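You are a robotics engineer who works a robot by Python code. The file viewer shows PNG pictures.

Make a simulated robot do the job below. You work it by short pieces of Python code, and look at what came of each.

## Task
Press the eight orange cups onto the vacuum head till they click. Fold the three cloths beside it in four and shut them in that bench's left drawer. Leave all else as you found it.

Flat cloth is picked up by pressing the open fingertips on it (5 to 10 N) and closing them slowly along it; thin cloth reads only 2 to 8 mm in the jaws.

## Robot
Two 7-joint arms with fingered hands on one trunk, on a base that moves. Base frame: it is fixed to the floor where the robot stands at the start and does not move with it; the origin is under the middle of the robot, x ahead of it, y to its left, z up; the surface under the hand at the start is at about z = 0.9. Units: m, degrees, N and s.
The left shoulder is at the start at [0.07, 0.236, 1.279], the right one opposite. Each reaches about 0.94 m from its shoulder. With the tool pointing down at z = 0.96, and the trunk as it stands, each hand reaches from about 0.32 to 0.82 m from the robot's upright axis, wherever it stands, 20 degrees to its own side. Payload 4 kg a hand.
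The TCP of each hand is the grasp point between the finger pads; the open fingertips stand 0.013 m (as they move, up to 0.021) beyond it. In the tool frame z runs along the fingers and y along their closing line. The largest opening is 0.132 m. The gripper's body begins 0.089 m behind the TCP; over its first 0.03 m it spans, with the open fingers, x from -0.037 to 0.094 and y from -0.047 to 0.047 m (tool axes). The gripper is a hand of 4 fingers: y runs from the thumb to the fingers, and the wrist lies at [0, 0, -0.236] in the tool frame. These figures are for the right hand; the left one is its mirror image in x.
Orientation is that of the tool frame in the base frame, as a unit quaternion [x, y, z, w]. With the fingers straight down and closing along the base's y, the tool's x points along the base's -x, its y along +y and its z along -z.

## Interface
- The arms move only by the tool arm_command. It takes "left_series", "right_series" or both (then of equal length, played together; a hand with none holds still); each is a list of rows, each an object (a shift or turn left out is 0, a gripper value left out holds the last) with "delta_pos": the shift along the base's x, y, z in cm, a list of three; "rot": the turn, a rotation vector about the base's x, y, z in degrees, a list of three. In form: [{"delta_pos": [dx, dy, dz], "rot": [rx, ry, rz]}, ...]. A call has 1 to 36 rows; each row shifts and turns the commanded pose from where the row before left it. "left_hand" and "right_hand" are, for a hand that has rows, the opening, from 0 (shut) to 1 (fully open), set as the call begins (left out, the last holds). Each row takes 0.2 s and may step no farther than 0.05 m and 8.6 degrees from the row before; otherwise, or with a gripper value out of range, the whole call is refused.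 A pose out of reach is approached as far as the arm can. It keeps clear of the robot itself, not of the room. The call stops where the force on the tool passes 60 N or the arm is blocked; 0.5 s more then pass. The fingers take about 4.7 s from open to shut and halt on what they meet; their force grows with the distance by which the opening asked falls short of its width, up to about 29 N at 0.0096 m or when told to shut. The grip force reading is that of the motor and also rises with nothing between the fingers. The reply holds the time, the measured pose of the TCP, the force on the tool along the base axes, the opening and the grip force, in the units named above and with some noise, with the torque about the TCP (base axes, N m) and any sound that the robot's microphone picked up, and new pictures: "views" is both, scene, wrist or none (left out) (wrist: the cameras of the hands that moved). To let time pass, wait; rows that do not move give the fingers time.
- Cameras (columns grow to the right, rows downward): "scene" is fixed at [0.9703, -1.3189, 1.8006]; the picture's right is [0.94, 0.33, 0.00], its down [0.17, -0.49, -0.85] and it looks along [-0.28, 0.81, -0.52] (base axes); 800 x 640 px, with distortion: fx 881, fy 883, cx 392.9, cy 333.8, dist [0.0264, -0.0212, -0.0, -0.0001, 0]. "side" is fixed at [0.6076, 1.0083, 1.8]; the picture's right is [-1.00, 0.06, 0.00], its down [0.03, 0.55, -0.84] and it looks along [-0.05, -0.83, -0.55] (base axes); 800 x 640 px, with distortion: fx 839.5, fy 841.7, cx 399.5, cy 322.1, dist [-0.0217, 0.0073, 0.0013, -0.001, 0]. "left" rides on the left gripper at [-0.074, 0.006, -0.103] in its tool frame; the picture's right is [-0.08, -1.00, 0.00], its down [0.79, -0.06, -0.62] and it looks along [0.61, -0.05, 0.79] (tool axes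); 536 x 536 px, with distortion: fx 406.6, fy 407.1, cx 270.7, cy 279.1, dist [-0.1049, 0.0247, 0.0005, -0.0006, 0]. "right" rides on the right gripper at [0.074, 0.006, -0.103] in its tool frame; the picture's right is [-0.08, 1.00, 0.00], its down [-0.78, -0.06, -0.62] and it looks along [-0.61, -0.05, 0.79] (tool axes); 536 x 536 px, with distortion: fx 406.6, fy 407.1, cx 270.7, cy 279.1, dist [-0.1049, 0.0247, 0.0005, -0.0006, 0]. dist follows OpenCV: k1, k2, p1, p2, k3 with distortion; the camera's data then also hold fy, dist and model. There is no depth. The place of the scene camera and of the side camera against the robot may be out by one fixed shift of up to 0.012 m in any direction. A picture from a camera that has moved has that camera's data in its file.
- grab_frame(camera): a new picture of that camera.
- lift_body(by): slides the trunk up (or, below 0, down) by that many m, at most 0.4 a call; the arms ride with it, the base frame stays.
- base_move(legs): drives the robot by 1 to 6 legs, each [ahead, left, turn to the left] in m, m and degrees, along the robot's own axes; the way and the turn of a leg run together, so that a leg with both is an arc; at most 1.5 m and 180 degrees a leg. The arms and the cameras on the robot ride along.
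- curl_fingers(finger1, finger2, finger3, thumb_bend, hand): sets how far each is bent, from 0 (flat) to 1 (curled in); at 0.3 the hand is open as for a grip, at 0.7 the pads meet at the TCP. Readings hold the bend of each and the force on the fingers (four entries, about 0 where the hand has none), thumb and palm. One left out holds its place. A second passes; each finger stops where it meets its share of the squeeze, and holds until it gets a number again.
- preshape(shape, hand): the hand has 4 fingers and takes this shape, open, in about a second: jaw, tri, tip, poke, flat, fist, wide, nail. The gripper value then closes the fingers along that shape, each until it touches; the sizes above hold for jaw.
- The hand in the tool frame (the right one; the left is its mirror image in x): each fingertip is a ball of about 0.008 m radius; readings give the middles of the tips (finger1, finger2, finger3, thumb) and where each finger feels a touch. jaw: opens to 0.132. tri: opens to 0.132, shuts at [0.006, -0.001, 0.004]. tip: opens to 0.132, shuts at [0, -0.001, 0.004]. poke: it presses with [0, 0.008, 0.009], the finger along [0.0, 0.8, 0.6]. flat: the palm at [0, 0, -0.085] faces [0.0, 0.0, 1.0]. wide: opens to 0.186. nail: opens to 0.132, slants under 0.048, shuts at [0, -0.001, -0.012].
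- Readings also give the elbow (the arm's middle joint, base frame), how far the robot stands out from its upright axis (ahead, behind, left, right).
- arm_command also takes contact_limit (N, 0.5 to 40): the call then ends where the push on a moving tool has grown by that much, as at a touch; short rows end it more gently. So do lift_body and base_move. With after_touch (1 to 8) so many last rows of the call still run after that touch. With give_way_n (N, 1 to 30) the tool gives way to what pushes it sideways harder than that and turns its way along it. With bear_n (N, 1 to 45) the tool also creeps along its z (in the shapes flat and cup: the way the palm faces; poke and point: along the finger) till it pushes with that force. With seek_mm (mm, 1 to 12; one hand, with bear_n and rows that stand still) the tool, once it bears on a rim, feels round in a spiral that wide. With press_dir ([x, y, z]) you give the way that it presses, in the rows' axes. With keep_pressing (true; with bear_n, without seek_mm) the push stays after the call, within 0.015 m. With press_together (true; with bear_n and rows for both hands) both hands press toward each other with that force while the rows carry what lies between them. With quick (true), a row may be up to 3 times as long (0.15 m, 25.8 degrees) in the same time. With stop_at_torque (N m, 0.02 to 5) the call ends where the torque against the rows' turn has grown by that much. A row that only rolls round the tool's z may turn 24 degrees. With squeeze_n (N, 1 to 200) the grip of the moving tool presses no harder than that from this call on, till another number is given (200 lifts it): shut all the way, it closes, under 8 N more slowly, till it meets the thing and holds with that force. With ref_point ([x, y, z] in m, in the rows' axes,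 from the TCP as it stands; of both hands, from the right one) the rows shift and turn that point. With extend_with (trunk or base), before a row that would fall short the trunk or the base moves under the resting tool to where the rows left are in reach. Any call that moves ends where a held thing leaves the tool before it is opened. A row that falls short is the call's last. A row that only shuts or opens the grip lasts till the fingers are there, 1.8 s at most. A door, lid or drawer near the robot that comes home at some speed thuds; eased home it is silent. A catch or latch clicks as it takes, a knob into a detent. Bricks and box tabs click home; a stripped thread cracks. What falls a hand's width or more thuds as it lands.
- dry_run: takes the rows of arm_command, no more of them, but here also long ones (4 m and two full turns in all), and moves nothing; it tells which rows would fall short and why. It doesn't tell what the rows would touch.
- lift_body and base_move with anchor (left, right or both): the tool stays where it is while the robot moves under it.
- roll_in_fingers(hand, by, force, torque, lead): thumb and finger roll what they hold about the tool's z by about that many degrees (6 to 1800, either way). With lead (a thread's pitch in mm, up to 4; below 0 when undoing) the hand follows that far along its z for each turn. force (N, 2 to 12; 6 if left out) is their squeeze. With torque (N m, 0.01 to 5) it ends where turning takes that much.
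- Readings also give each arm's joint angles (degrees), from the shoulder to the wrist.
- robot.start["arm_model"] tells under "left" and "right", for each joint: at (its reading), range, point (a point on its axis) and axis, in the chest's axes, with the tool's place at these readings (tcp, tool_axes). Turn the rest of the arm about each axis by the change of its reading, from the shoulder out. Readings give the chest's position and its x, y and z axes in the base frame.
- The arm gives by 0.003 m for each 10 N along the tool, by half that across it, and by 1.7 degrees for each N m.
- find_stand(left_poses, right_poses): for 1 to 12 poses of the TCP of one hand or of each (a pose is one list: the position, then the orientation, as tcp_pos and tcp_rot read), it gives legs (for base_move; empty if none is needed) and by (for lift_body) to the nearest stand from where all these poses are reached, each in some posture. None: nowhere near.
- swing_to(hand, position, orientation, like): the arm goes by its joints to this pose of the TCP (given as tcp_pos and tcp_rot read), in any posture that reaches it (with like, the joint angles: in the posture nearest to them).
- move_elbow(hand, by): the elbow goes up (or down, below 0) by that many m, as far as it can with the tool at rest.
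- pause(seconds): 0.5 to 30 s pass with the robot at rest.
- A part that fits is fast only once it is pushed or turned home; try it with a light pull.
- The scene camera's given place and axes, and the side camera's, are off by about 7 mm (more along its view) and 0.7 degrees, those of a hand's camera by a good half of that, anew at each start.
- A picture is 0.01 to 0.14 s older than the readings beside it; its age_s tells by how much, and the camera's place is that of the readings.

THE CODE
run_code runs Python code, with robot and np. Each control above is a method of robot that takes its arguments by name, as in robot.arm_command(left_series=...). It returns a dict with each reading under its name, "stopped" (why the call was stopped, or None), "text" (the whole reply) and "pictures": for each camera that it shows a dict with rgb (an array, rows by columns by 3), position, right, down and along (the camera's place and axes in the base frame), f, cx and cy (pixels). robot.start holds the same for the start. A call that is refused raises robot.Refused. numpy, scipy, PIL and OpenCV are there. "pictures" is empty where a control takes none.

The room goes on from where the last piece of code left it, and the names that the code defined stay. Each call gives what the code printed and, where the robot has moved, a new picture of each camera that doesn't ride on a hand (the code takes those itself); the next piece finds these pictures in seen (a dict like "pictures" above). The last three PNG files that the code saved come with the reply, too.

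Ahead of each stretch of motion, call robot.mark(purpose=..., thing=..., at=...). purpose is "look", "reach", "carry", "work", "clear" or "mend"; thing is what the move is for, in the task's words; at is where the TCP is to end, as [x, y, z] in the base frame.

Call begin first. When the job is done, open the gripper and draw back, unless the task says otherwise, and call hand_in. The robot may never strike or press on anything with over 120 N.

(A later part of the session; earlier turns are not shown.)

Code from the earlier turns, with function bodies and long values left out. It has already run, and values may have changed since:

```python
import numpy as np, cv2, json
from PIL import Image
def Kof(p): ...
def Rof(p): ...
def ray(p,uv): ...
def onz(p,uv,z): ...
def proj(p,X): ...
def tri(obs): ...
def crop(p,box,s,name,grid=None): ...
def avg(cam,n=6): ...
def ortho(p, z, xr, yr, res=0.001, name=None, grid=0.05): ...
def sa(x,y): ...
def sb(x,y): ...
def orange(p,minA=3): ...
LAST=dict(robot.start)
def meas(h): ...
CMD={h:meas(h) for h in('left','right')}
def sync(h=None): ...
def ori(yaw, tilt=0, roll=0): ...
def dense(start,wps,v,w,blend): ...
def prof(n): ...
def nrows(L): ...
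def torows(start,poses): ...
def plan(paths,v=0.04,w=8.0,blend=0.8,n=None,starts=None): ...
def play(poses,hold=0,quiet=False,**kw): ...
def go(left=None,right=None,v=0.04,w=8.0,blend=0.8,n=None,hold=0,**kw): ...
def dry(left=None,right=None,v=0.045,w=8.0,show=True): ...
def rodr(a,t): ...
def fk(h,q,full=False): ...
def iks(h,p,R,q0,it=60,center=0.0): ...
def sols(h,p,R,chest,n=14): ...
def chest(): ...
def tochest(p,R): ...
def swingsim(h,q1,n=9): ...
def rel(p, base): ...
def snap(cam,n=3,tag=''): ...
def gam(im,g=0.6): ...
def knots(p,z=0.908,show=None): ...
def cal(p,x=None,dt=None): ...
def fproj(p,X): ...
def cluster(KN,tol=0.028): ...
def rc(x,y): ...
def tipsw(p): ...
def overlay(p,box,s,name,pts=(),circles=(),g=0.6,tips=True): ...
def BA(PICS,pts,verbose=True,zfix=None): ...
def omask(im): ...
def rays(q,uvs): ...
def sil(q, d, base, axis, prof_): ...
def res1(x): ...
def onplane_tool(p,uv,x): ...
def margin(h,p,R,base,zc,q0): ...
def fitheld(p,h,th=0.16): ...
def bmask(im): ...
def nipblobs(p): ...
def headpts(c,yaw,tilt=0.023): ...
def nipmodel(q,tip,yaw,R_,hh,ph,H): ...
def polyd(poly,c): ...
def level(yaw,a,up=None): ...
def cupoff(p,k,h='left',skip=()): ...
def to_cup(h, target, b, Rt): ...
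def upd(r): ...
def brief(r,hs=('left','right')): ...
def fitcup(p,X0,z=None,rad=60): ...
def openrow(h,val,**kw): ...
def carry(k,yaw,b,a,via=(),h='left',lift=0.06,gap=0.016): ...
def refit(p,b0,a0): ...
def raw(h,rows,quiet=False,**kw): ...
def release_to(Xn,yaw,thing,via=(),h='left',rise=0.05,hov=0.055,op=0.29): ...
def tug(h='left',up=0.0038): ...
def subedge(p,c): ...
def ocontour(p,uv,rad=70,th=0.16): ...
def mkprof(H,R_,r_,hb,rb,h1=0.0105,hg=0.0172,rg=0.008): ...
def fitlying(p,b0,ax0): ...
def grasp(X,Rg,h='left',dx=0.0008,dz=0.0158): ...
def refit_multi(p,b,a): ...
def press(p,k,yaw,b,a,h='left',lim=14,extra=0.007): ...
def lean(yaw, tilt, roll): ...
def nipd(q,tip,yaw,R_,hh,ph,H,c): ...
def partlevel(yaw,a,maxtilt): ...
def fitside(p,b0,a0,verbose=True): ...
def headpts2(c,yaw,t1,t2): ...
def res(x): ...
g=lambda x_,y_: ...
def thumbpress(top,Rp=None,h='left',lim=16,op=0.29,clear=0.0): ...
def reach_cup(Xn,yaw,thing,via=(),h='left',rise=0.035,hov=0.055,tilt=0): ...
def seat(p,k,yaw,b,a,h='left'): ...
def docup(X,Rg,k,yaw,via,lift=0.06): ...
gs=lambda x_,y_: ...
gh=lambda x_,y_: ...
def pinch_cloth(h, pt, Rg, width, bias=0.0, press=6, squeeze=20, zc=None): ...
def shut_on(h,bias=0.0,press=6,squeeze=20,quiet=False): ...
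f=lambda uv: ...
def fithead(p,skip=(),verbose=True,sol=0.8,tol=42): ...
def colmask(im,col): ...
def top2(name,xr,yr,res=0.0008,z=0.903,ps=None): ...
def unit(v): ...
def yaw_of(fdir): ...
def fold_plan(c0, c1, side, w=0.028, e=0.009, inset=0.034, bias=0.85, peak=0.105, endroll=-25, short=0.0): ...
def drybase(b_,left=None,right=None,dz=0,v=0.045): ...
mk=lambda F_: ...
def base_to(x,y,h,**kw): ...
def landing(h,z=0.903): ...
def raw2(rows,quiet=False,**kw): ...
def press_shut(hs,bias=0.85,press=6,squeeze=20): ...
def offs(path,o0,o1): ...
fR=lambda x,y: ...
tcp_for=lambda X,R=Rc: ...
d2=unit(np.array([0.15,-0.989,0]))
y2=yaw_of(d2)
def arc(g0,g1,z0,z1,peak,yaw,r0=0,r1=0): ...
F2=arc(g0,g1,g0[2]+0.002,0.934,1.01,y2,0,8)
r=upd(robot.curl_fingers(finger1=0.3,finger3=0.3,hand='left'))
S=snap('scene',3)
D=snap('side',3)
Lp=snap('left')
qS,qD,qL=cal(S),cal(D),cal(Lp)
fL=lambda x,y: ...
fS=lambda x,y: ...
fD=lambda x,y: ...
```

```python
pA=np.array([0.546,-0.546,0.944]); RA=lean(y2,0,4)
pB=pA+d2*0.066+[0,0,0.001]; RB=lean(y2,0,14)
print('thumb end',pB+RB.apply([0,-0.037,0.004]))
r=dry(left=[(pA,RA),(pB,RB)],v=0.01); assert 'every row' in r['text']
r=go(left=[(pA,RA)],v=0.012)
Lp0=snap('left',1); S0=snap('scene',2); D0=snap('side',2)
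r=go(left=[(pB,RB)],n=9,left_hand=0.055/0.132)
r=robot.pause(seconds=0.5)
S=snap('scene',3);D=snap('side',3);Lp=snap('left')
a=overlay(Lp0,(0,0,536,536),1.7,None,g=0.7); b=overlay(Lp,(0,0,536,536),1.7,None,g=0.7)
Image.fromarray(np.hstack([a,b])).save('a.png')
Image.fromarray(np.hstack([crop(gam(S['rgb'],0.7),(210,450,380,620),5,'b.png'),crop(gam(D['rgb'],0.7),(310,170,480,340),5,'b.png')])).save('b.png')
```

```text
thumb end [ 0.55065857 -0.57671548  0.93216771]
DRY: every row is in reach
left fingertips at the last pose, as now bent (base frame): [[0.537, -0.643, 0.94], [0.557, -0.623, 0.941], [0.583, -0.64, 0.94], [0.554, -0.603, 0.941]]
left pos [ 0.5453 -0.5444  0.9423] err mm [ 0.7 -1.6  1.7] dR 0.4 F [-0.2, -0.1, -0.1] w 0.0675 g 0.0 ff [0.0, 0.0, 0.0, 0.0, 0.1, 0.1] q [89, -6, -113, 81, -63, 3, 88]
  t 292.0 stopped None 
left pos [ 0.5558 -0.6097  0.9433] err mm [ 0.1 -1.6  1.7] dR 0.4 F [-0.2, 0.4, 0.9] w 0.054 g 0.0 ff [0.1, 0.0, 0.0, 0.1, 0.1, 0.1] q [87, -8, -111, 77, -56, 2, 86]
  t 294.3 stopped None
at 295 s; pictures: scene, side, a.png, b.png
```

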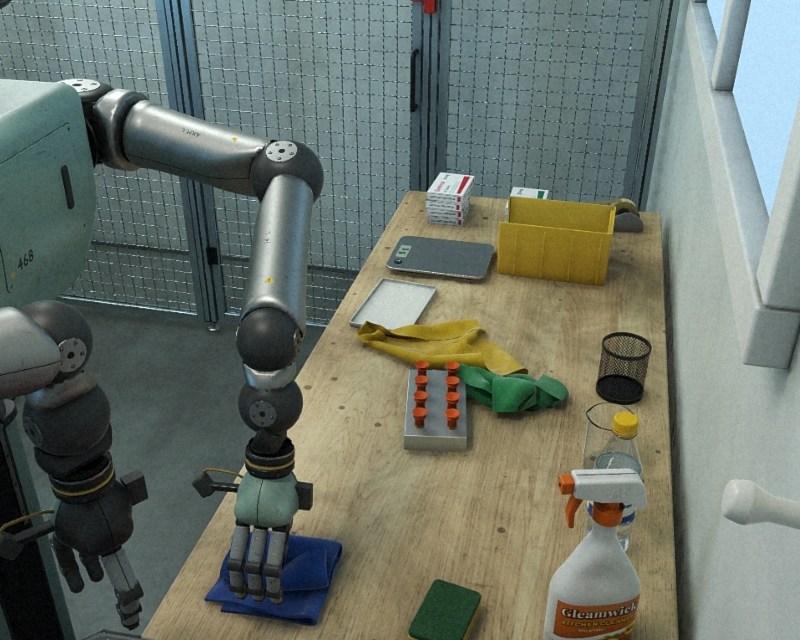

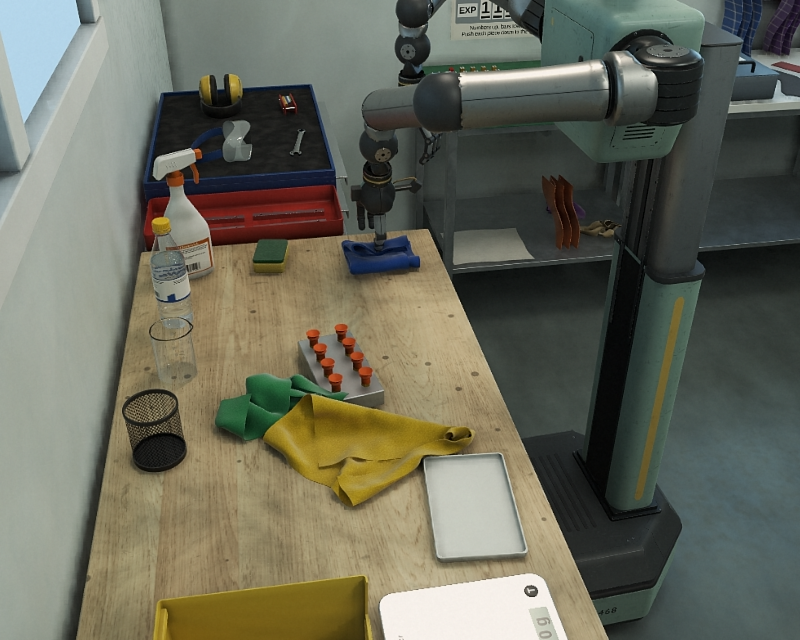

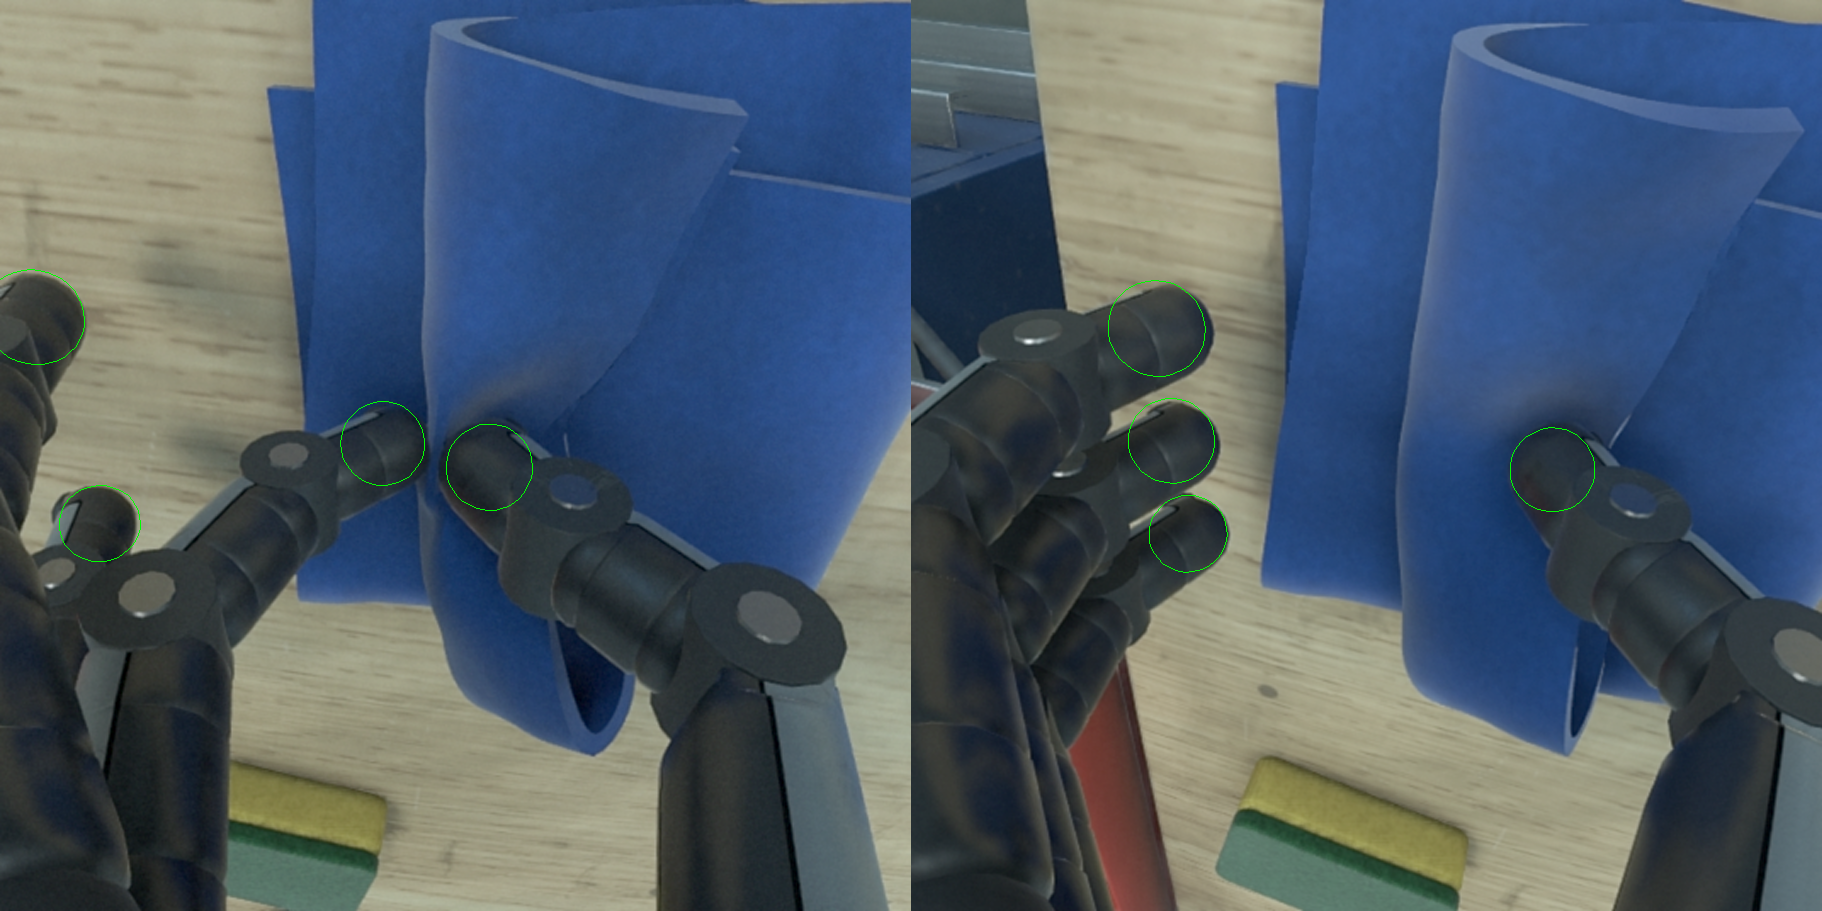

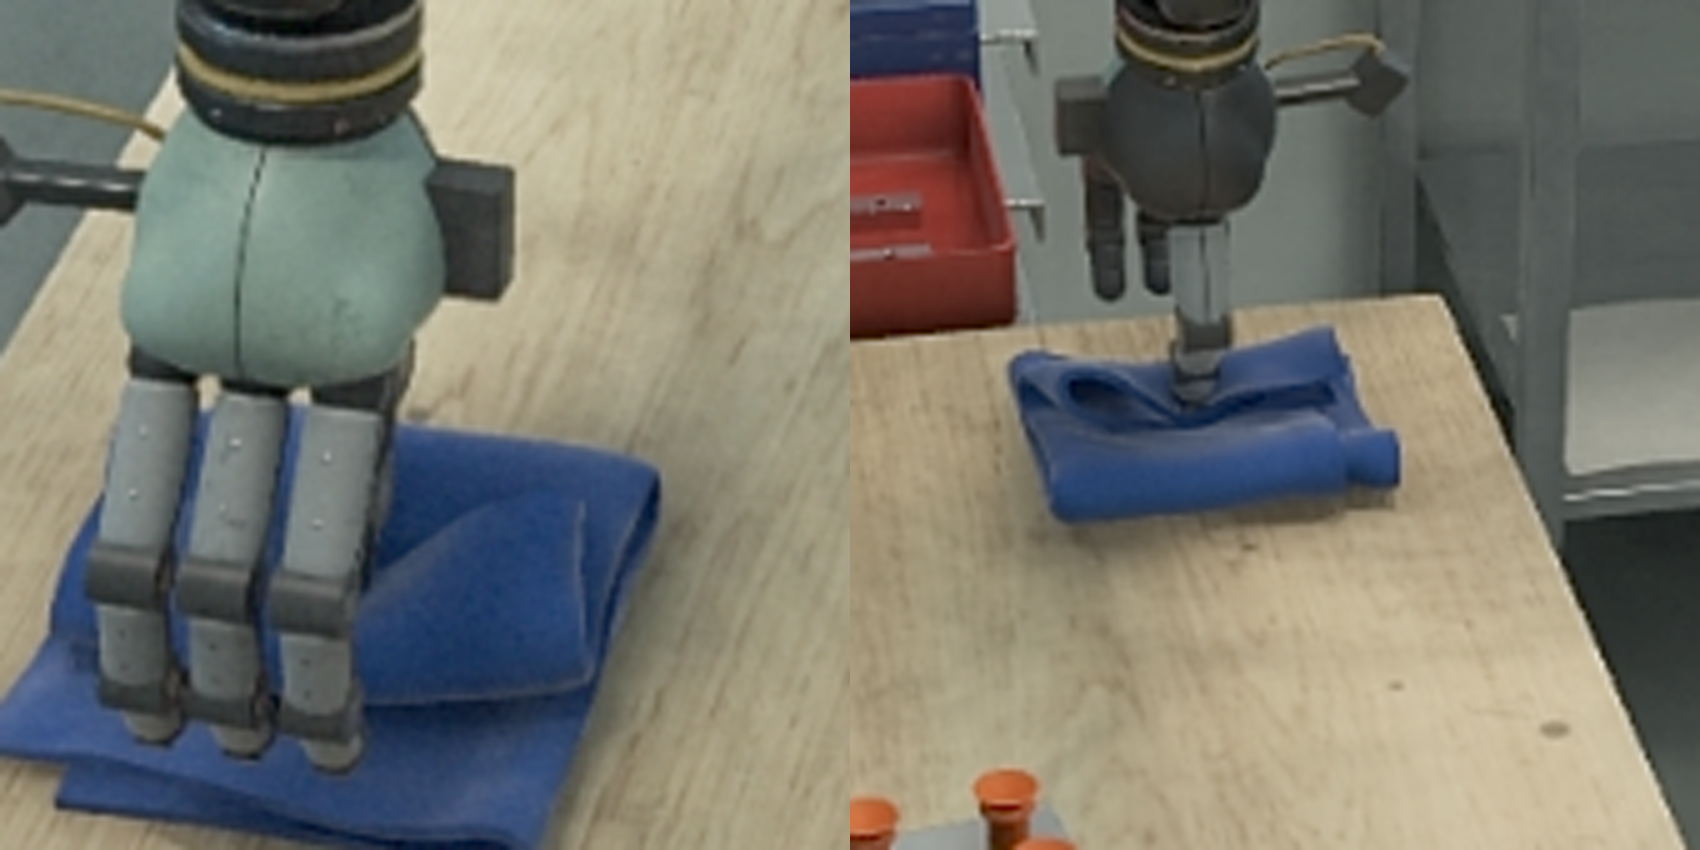

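```python
robot.mark(purpose='mend',thing='turned-back end of the blue cloth',at=list((CMD['left'][0]-d2*0.045+[0,0,0.025]).round(3)))
p=CMD['left'][0]
r=go(left=[(p+[0,0,0.012],None),(p+[0,0,0.024]-d2*0.02,None),(p+[0,0,0.026]-d2*0.045,None)],v=0.01)
r=robot.pause(seconds=0.6)
S=snap('scene',3);D=snap('side',3);Lp=snap('left')
overlay(Lp,(0,0,536,536),1.7,'a.png',g=0.7,pts=landing('left',0.925))
Image.fromarray(np.hstack([crop(gam(S['rgb'],0.7),(190,470,360,640),5,'b.png'),crop(gam(D['rgb'],0.7),(310,170,480,340),5,'b.png')])).save('b.png')
```

```text
left pos [ 0.549  -0.5651  0.9687] err mm [ 0.1 -1.7  2.3] dR 0.2 F [0.1, -0.6, -0.2] w 0.0552 g 0.0 ff [0.0, 0.0, 0.0, 0.0, 0.0, 0.0] q [90, 0, -108, 88, -58, 1, 87]
  t 296.8 stopped None
at 297 s; pictures: scene, side, a.png, b.png
```

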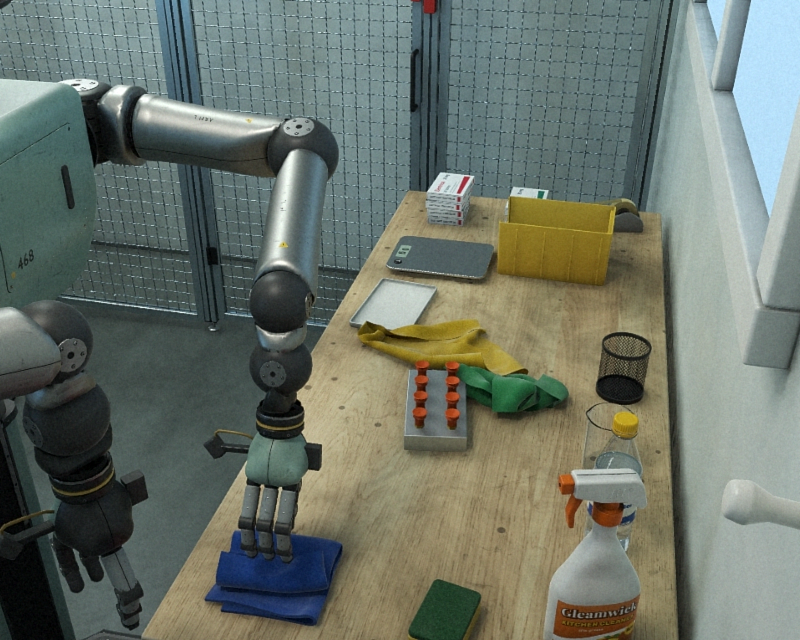

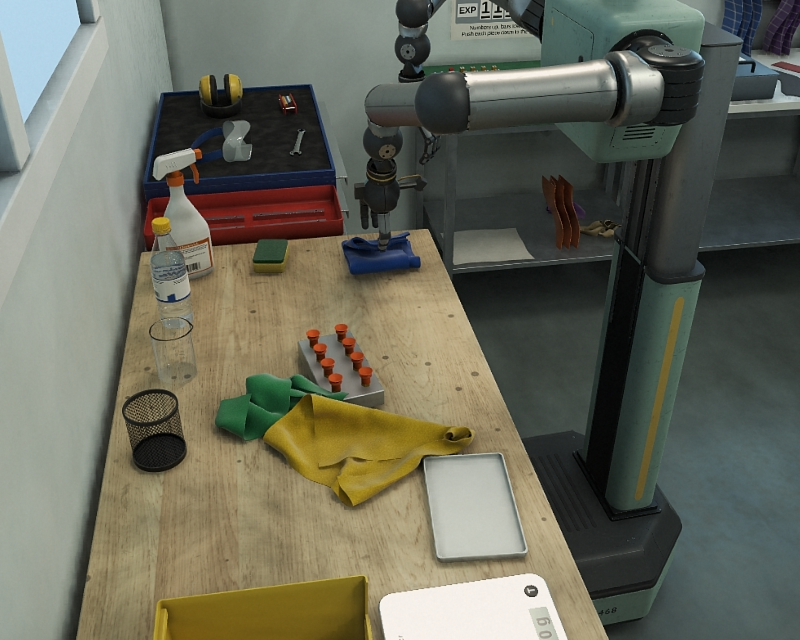

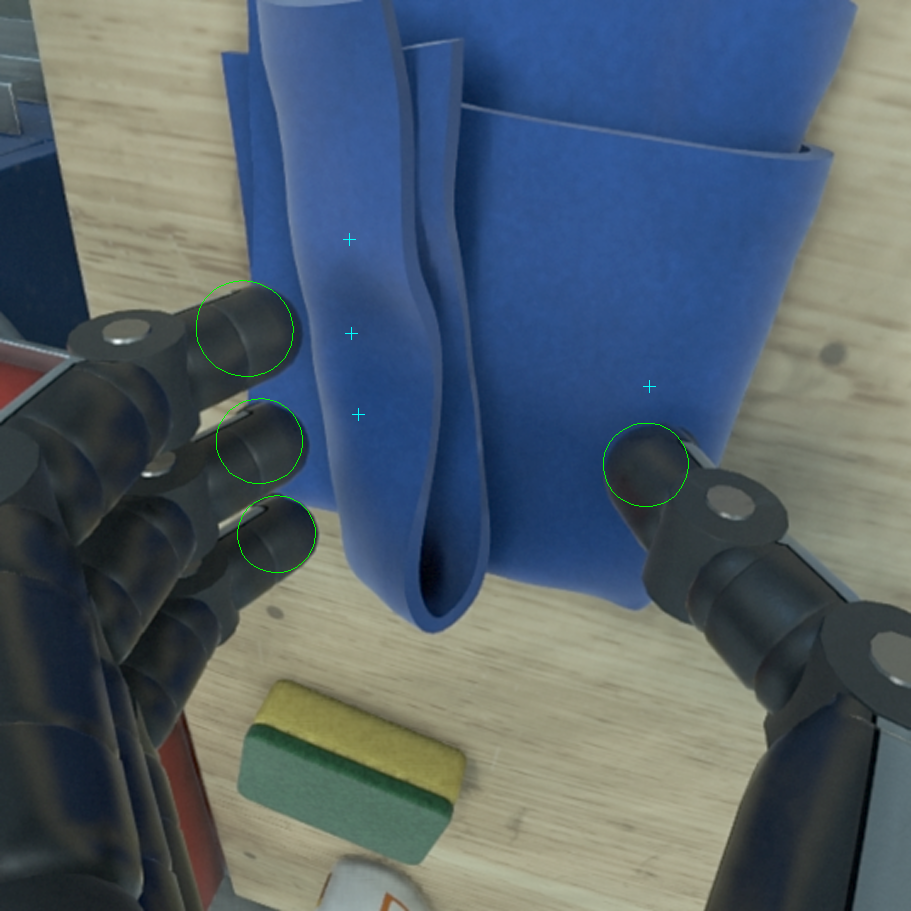

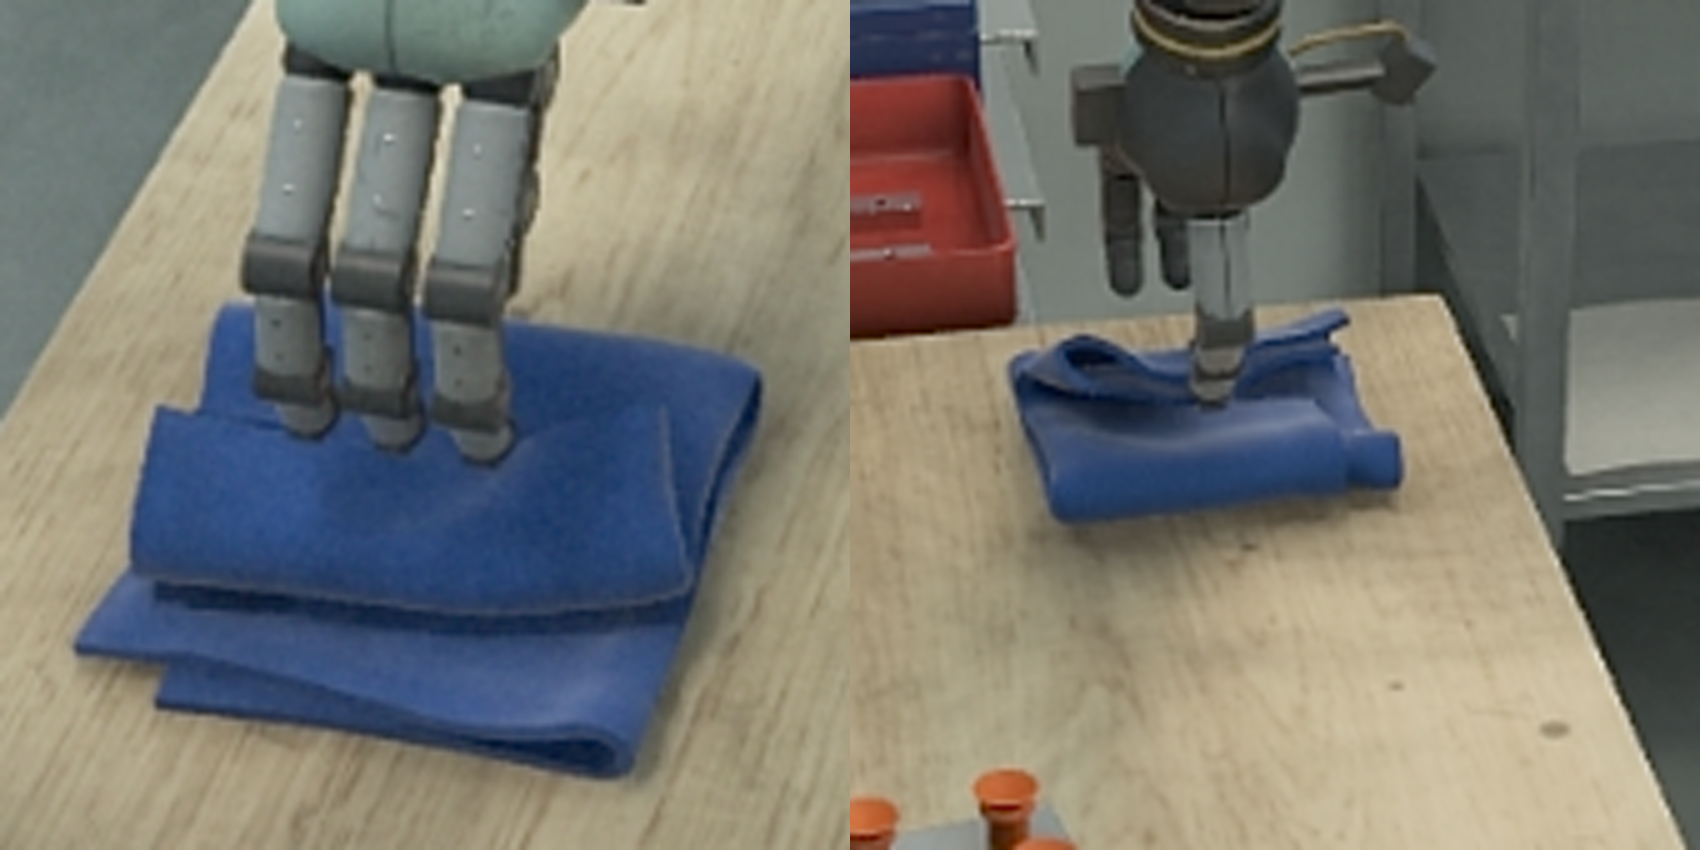

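```python
S=snap('scene',3);D=snap('side',3);Lp=snap('left')
overlay(Lp,(0,0,536,536),1.7,'a.png',g=0.7,pts=landing('left',0.925))
Image.fromarray(np.hstack([crop(gam(S['rgb'],0.7),(190,470,360,640),5,'b.png'),crop(gam(D['rgb'],0.7),(310,170,480,340),5,'b.png')])).save('b.png')
```

```text
at 297 s; pictures: a.png, b.png
```

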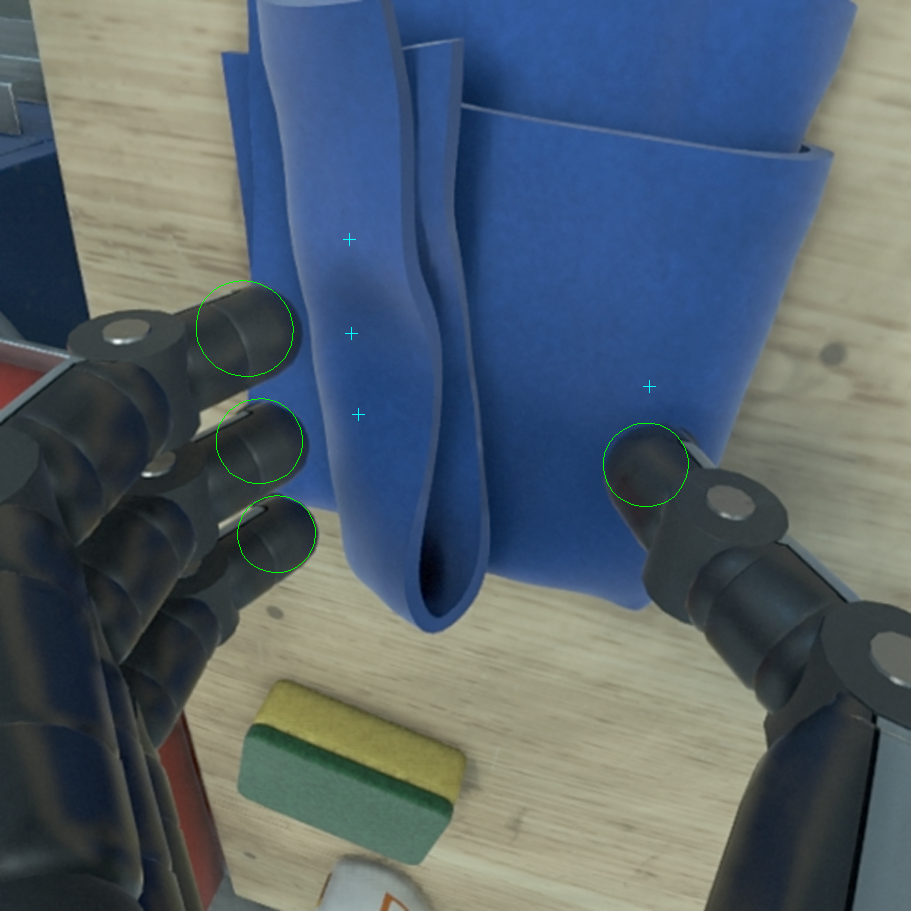

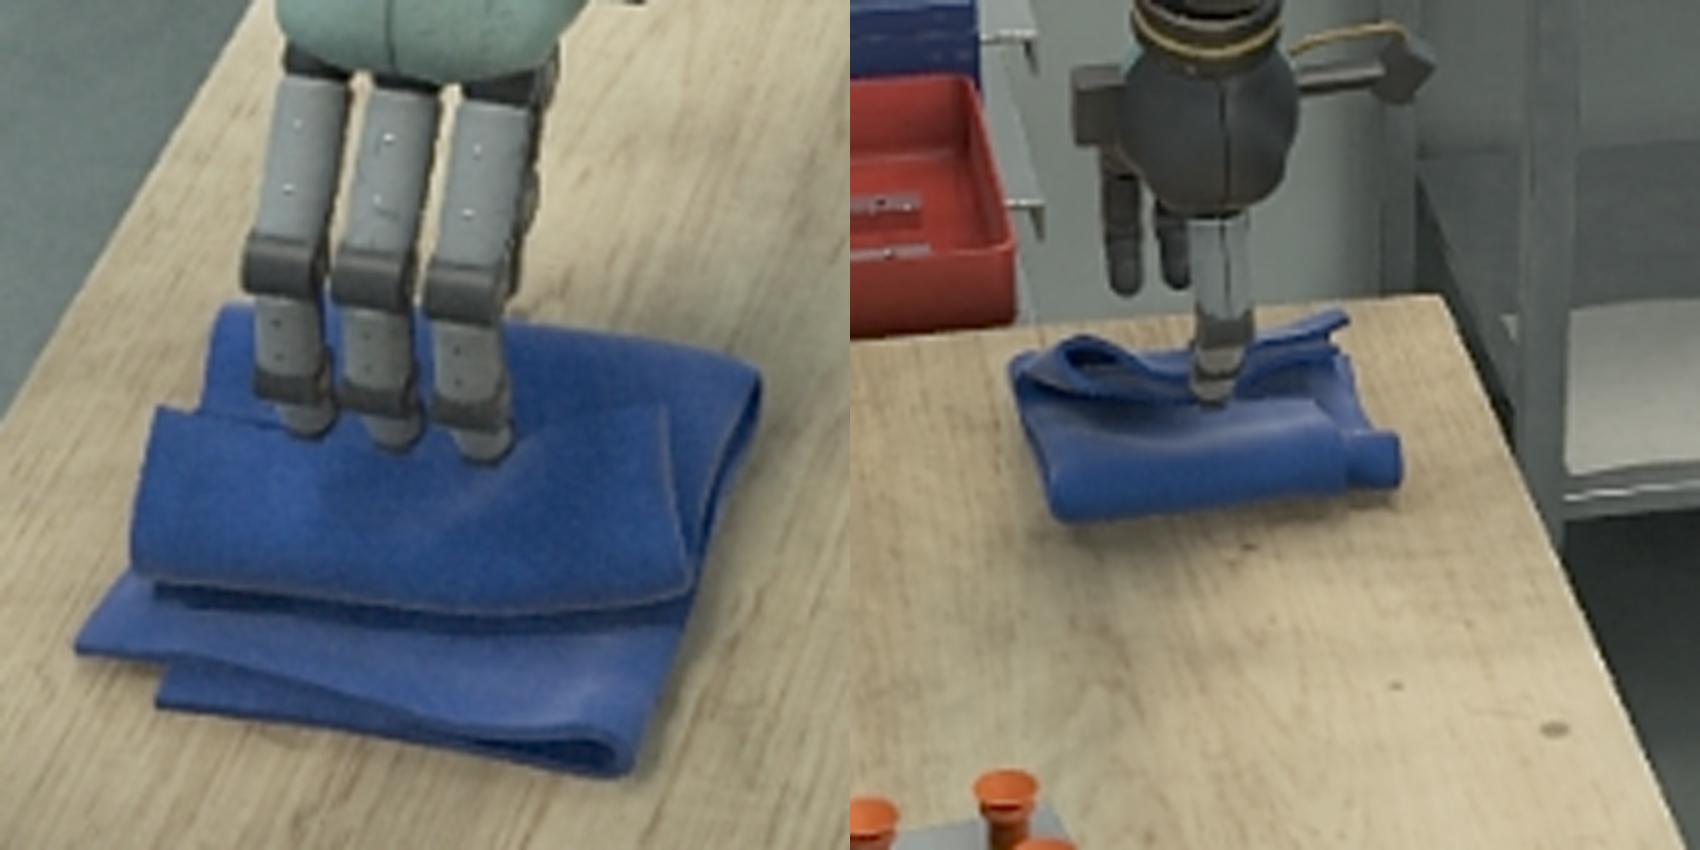

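```python
qS,qD,qL=cal(S),cal(D),cal(Lp)
fS=lambda x,y:(190+(x+.5)/5-.5,470+(y+.5)/5-.5)
print('far corner',tri([(qL,fL(433,630)),(qS,fS(665,405))]))
print('near inner corner',tri([(qL,fL(462,40)),(qD,fD(1338,350))]))
print('near outer corner',tri([(qS,fS(158,407)),(qD,fD(1346,316))]))
print('spine',tri([(qL,fL(830,153)),(qD,fD(1348,455))]))
P_,R_=meas('left'); th=P_+R_.apply(LAST['left_fingertips'][3]); print('thumb',th, 'edge mid',onz(qL,fL(470,340),0.94))
Rk=lean(y2,0,22); tt=np.array(LAST['left_fingertips'][3])
K=[(np.array([0.548,-0.553,0.9425])-Rk.apply(tt),Rk),(np.array([0.551,-0.575,0.9385])-Rk.apply(tt),Rk),(np.array([0.554,-0.600,0.9385])-Rk.apply(tt),Rk)]
r=dry(left=K,v=0.012); assert 'every row' in r['text']
r=go(left=K,v=0.011)
r=robot.pause(seconds=0.6)
S=snap('scene',3);D=snap('side',3);Lp=snap('left')
overlay(Lp,(0,0,536,536),1.7,'a.png',g=0.7)
Image.fromarray(np.hstack([crop(gam(S['rgb'],0.7),(190,470,360,640),5,'b.png'),crop(gam(D['rgb'],0.7),(310,170,480,340),5,'b.png')])).save('b.png')
```

```text
far corner (array([ 0.60597788, -0.56243929,  0.95772618]), [0.0034, 0.0034])
near inner corner (array([ 0.48367007, -0.58311347,  0.94733611]), [0.0005, 0.0005])
near outer corner (array([ 0.47778153, -0.60590563,  0.9517293 ]), [0.0002, 0.0002])
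spine (array([ 0.48489209, -0.51938384,  0.93131549]), [0.001, 0.001])
thumb [ 0.5432786  -0.53067414  0.95611327] edge mid [ 0.53832776 -0.57106798  0.94      ]
DRY: every row is in reach
left fingertips at the last pose, as now bent (base frame): [[0.541, -0.669, 0.963], [0.564, -0.666, 0.963], [0.587, -0.661, 0.963], [0.554, -0.598, 0.936]]
left pos [ 0.5593 -0.6306  0.9543] err mm [ 0.1 -1.7  1.5] dR 0.4 F [0.1, -0.7, -0.2] w 0.0555 g 0.1 ff [0.0, 0.0, 0.0, 0.0, 0.0, 0.0] q [84, -4, -108, 80, -50, -1, 84]
  t 300.3 stopped None
at 301 s; pictures: scene, side, a.png, b.png
```

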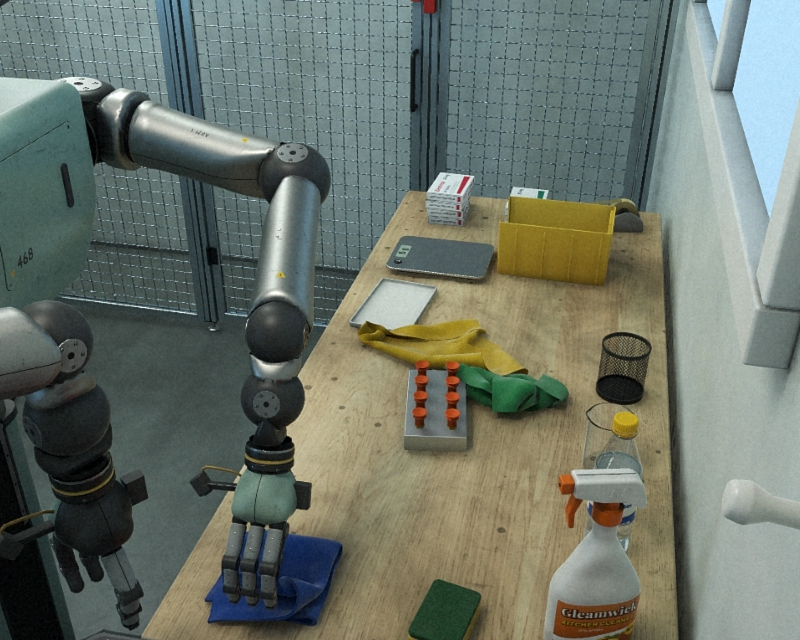

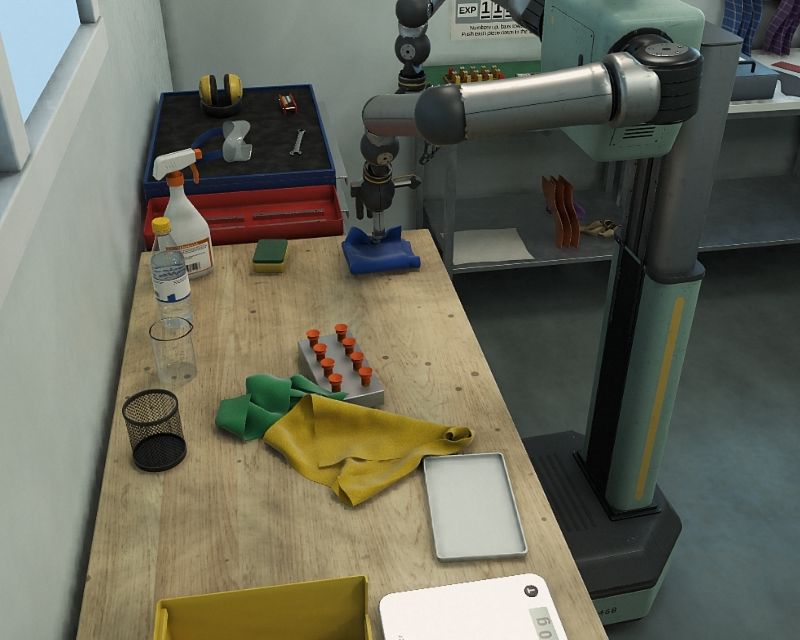

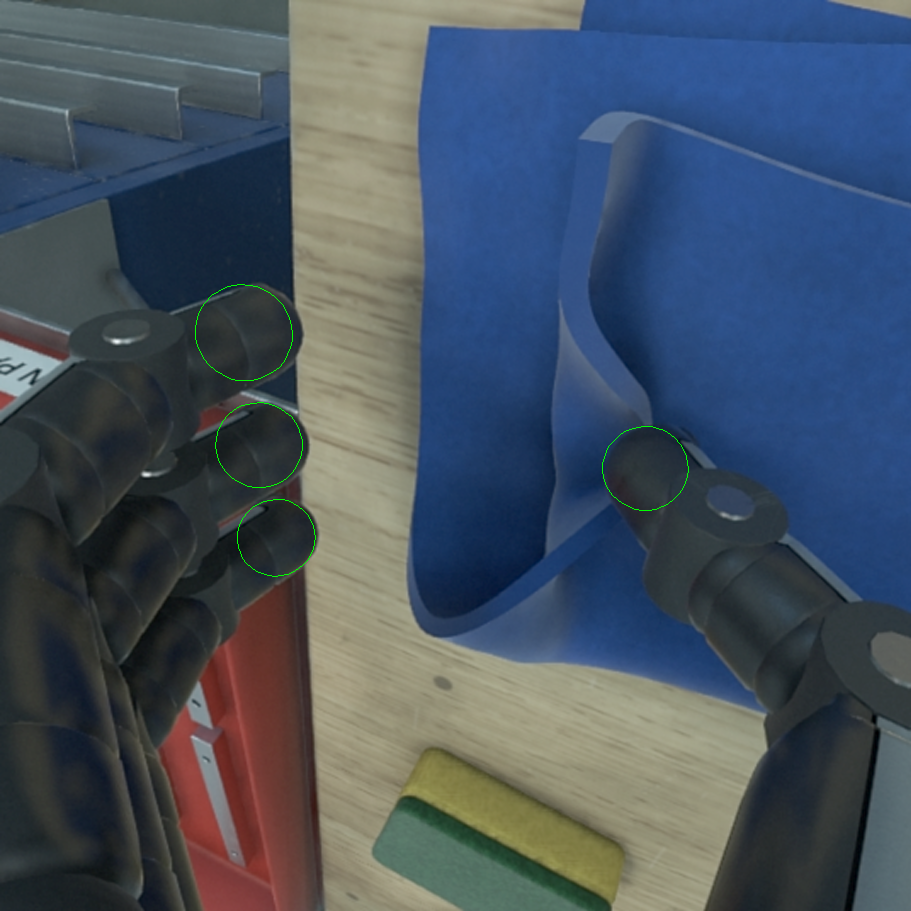

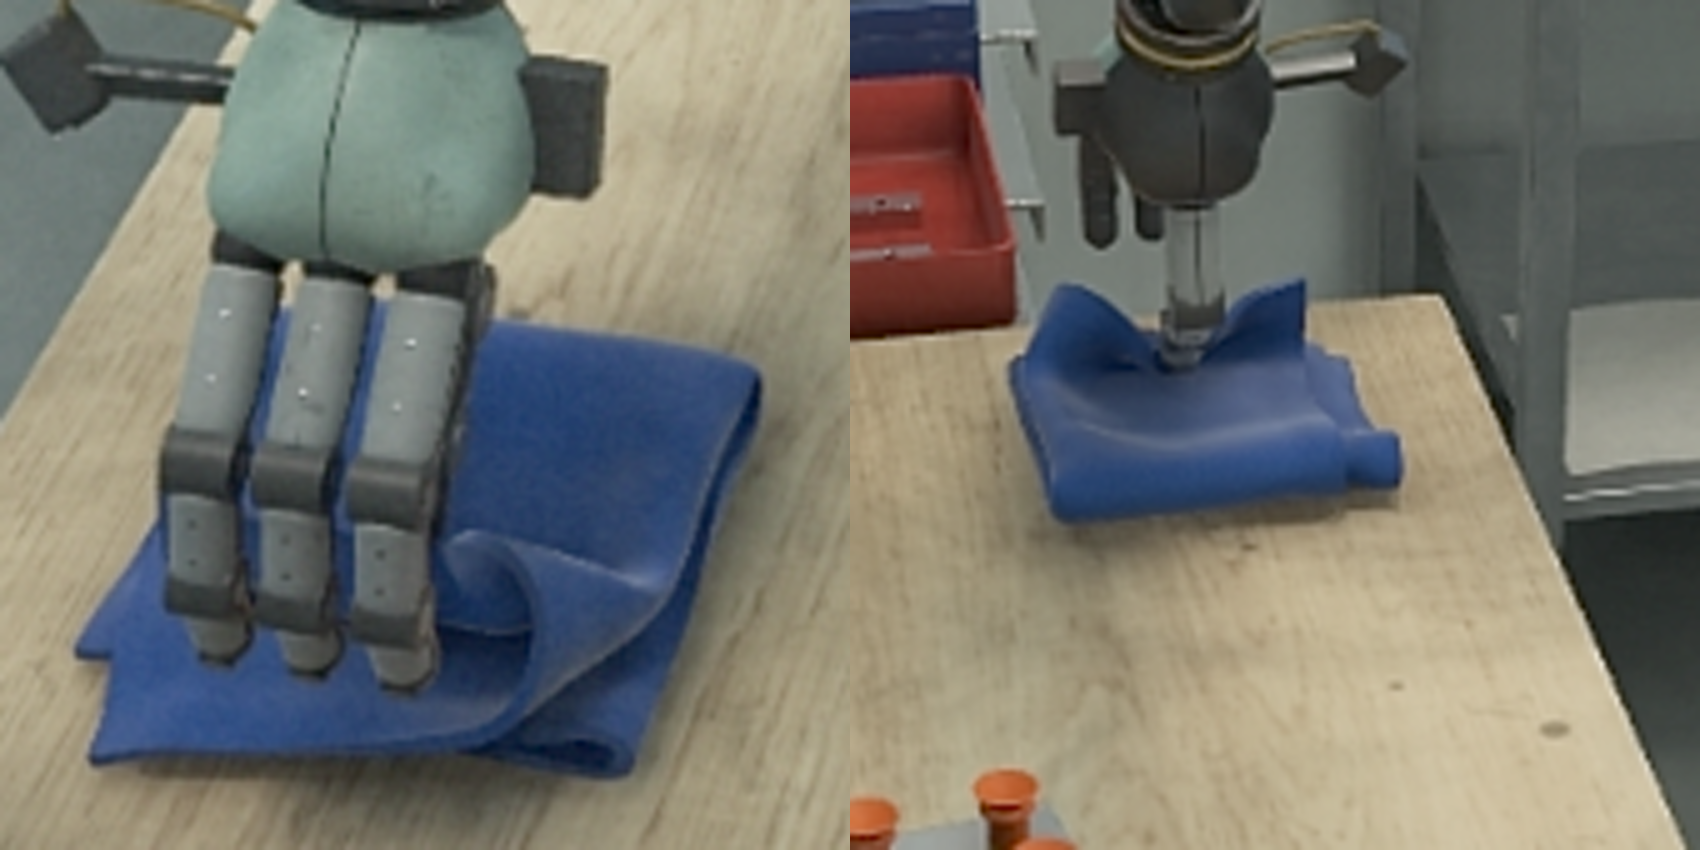

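```python
p=CMD['left'][0]
robot.mark(purpose='reach',thing='folded blue cloth',at=[0.545,-0.52,0.985])
K=[(p+[0,0,0.022]+d2*0.004,None),(p+[0,0,0.04],lean(y2,0,18)),(np.array([0.548,-0.57,1.0]),lean(y2,0,12)),(np.array([0.542,-0.525,0.985]),lean(y2,0,8))]
r=dry(left=K,v=0.02); assert 'every row' in r['text']
r=go(left=K,v=0.018,left_hand=0.038/0.132)
S=snap('scene',3);D=snap('side',3);Lp=snap('left')
overlay(Lp,(0,0,536,536),1.7,'a.png',g=0.7,pts=landing('left',0.915))
Image.fromarray(np.hstack([crop(gam(S['rgb'],0.7),(190,470,360,640),5,'b.png'),crop(gam(D['rgb'],0.7),(310,170,480,340),5,'b.png')])).save('b.png')
top2('c.png',(0.40,0.68),(-0.70,-0.44),res=0.0005,z=0.912,ps=[S,D,Lp])
```

```text
DRY: every row is in reach
left fingertips at the last pose, as now bent (base frame): [[0.524, -0.563, 0.983], [0.547, -0.56, 0.984], [0.57, -0.555, 0.984], [0.536, -0.488, 0.974]]
left pos [ 0.541  -0.5234  0.9834] err mm [ 1.  -1.6  1.6] dR 0.5 F [0.2, -0.7, -0.2] w 0.039 g 0.0 ff [0.0, 0.1, 0.0, 0.0, 0.0, 0.0] q [93, 2, -109, 92, -63, 2, 90]
  t 303.4 stopped None
at 303 s; pictures: scene, side, a.png, b.png, c.png
```

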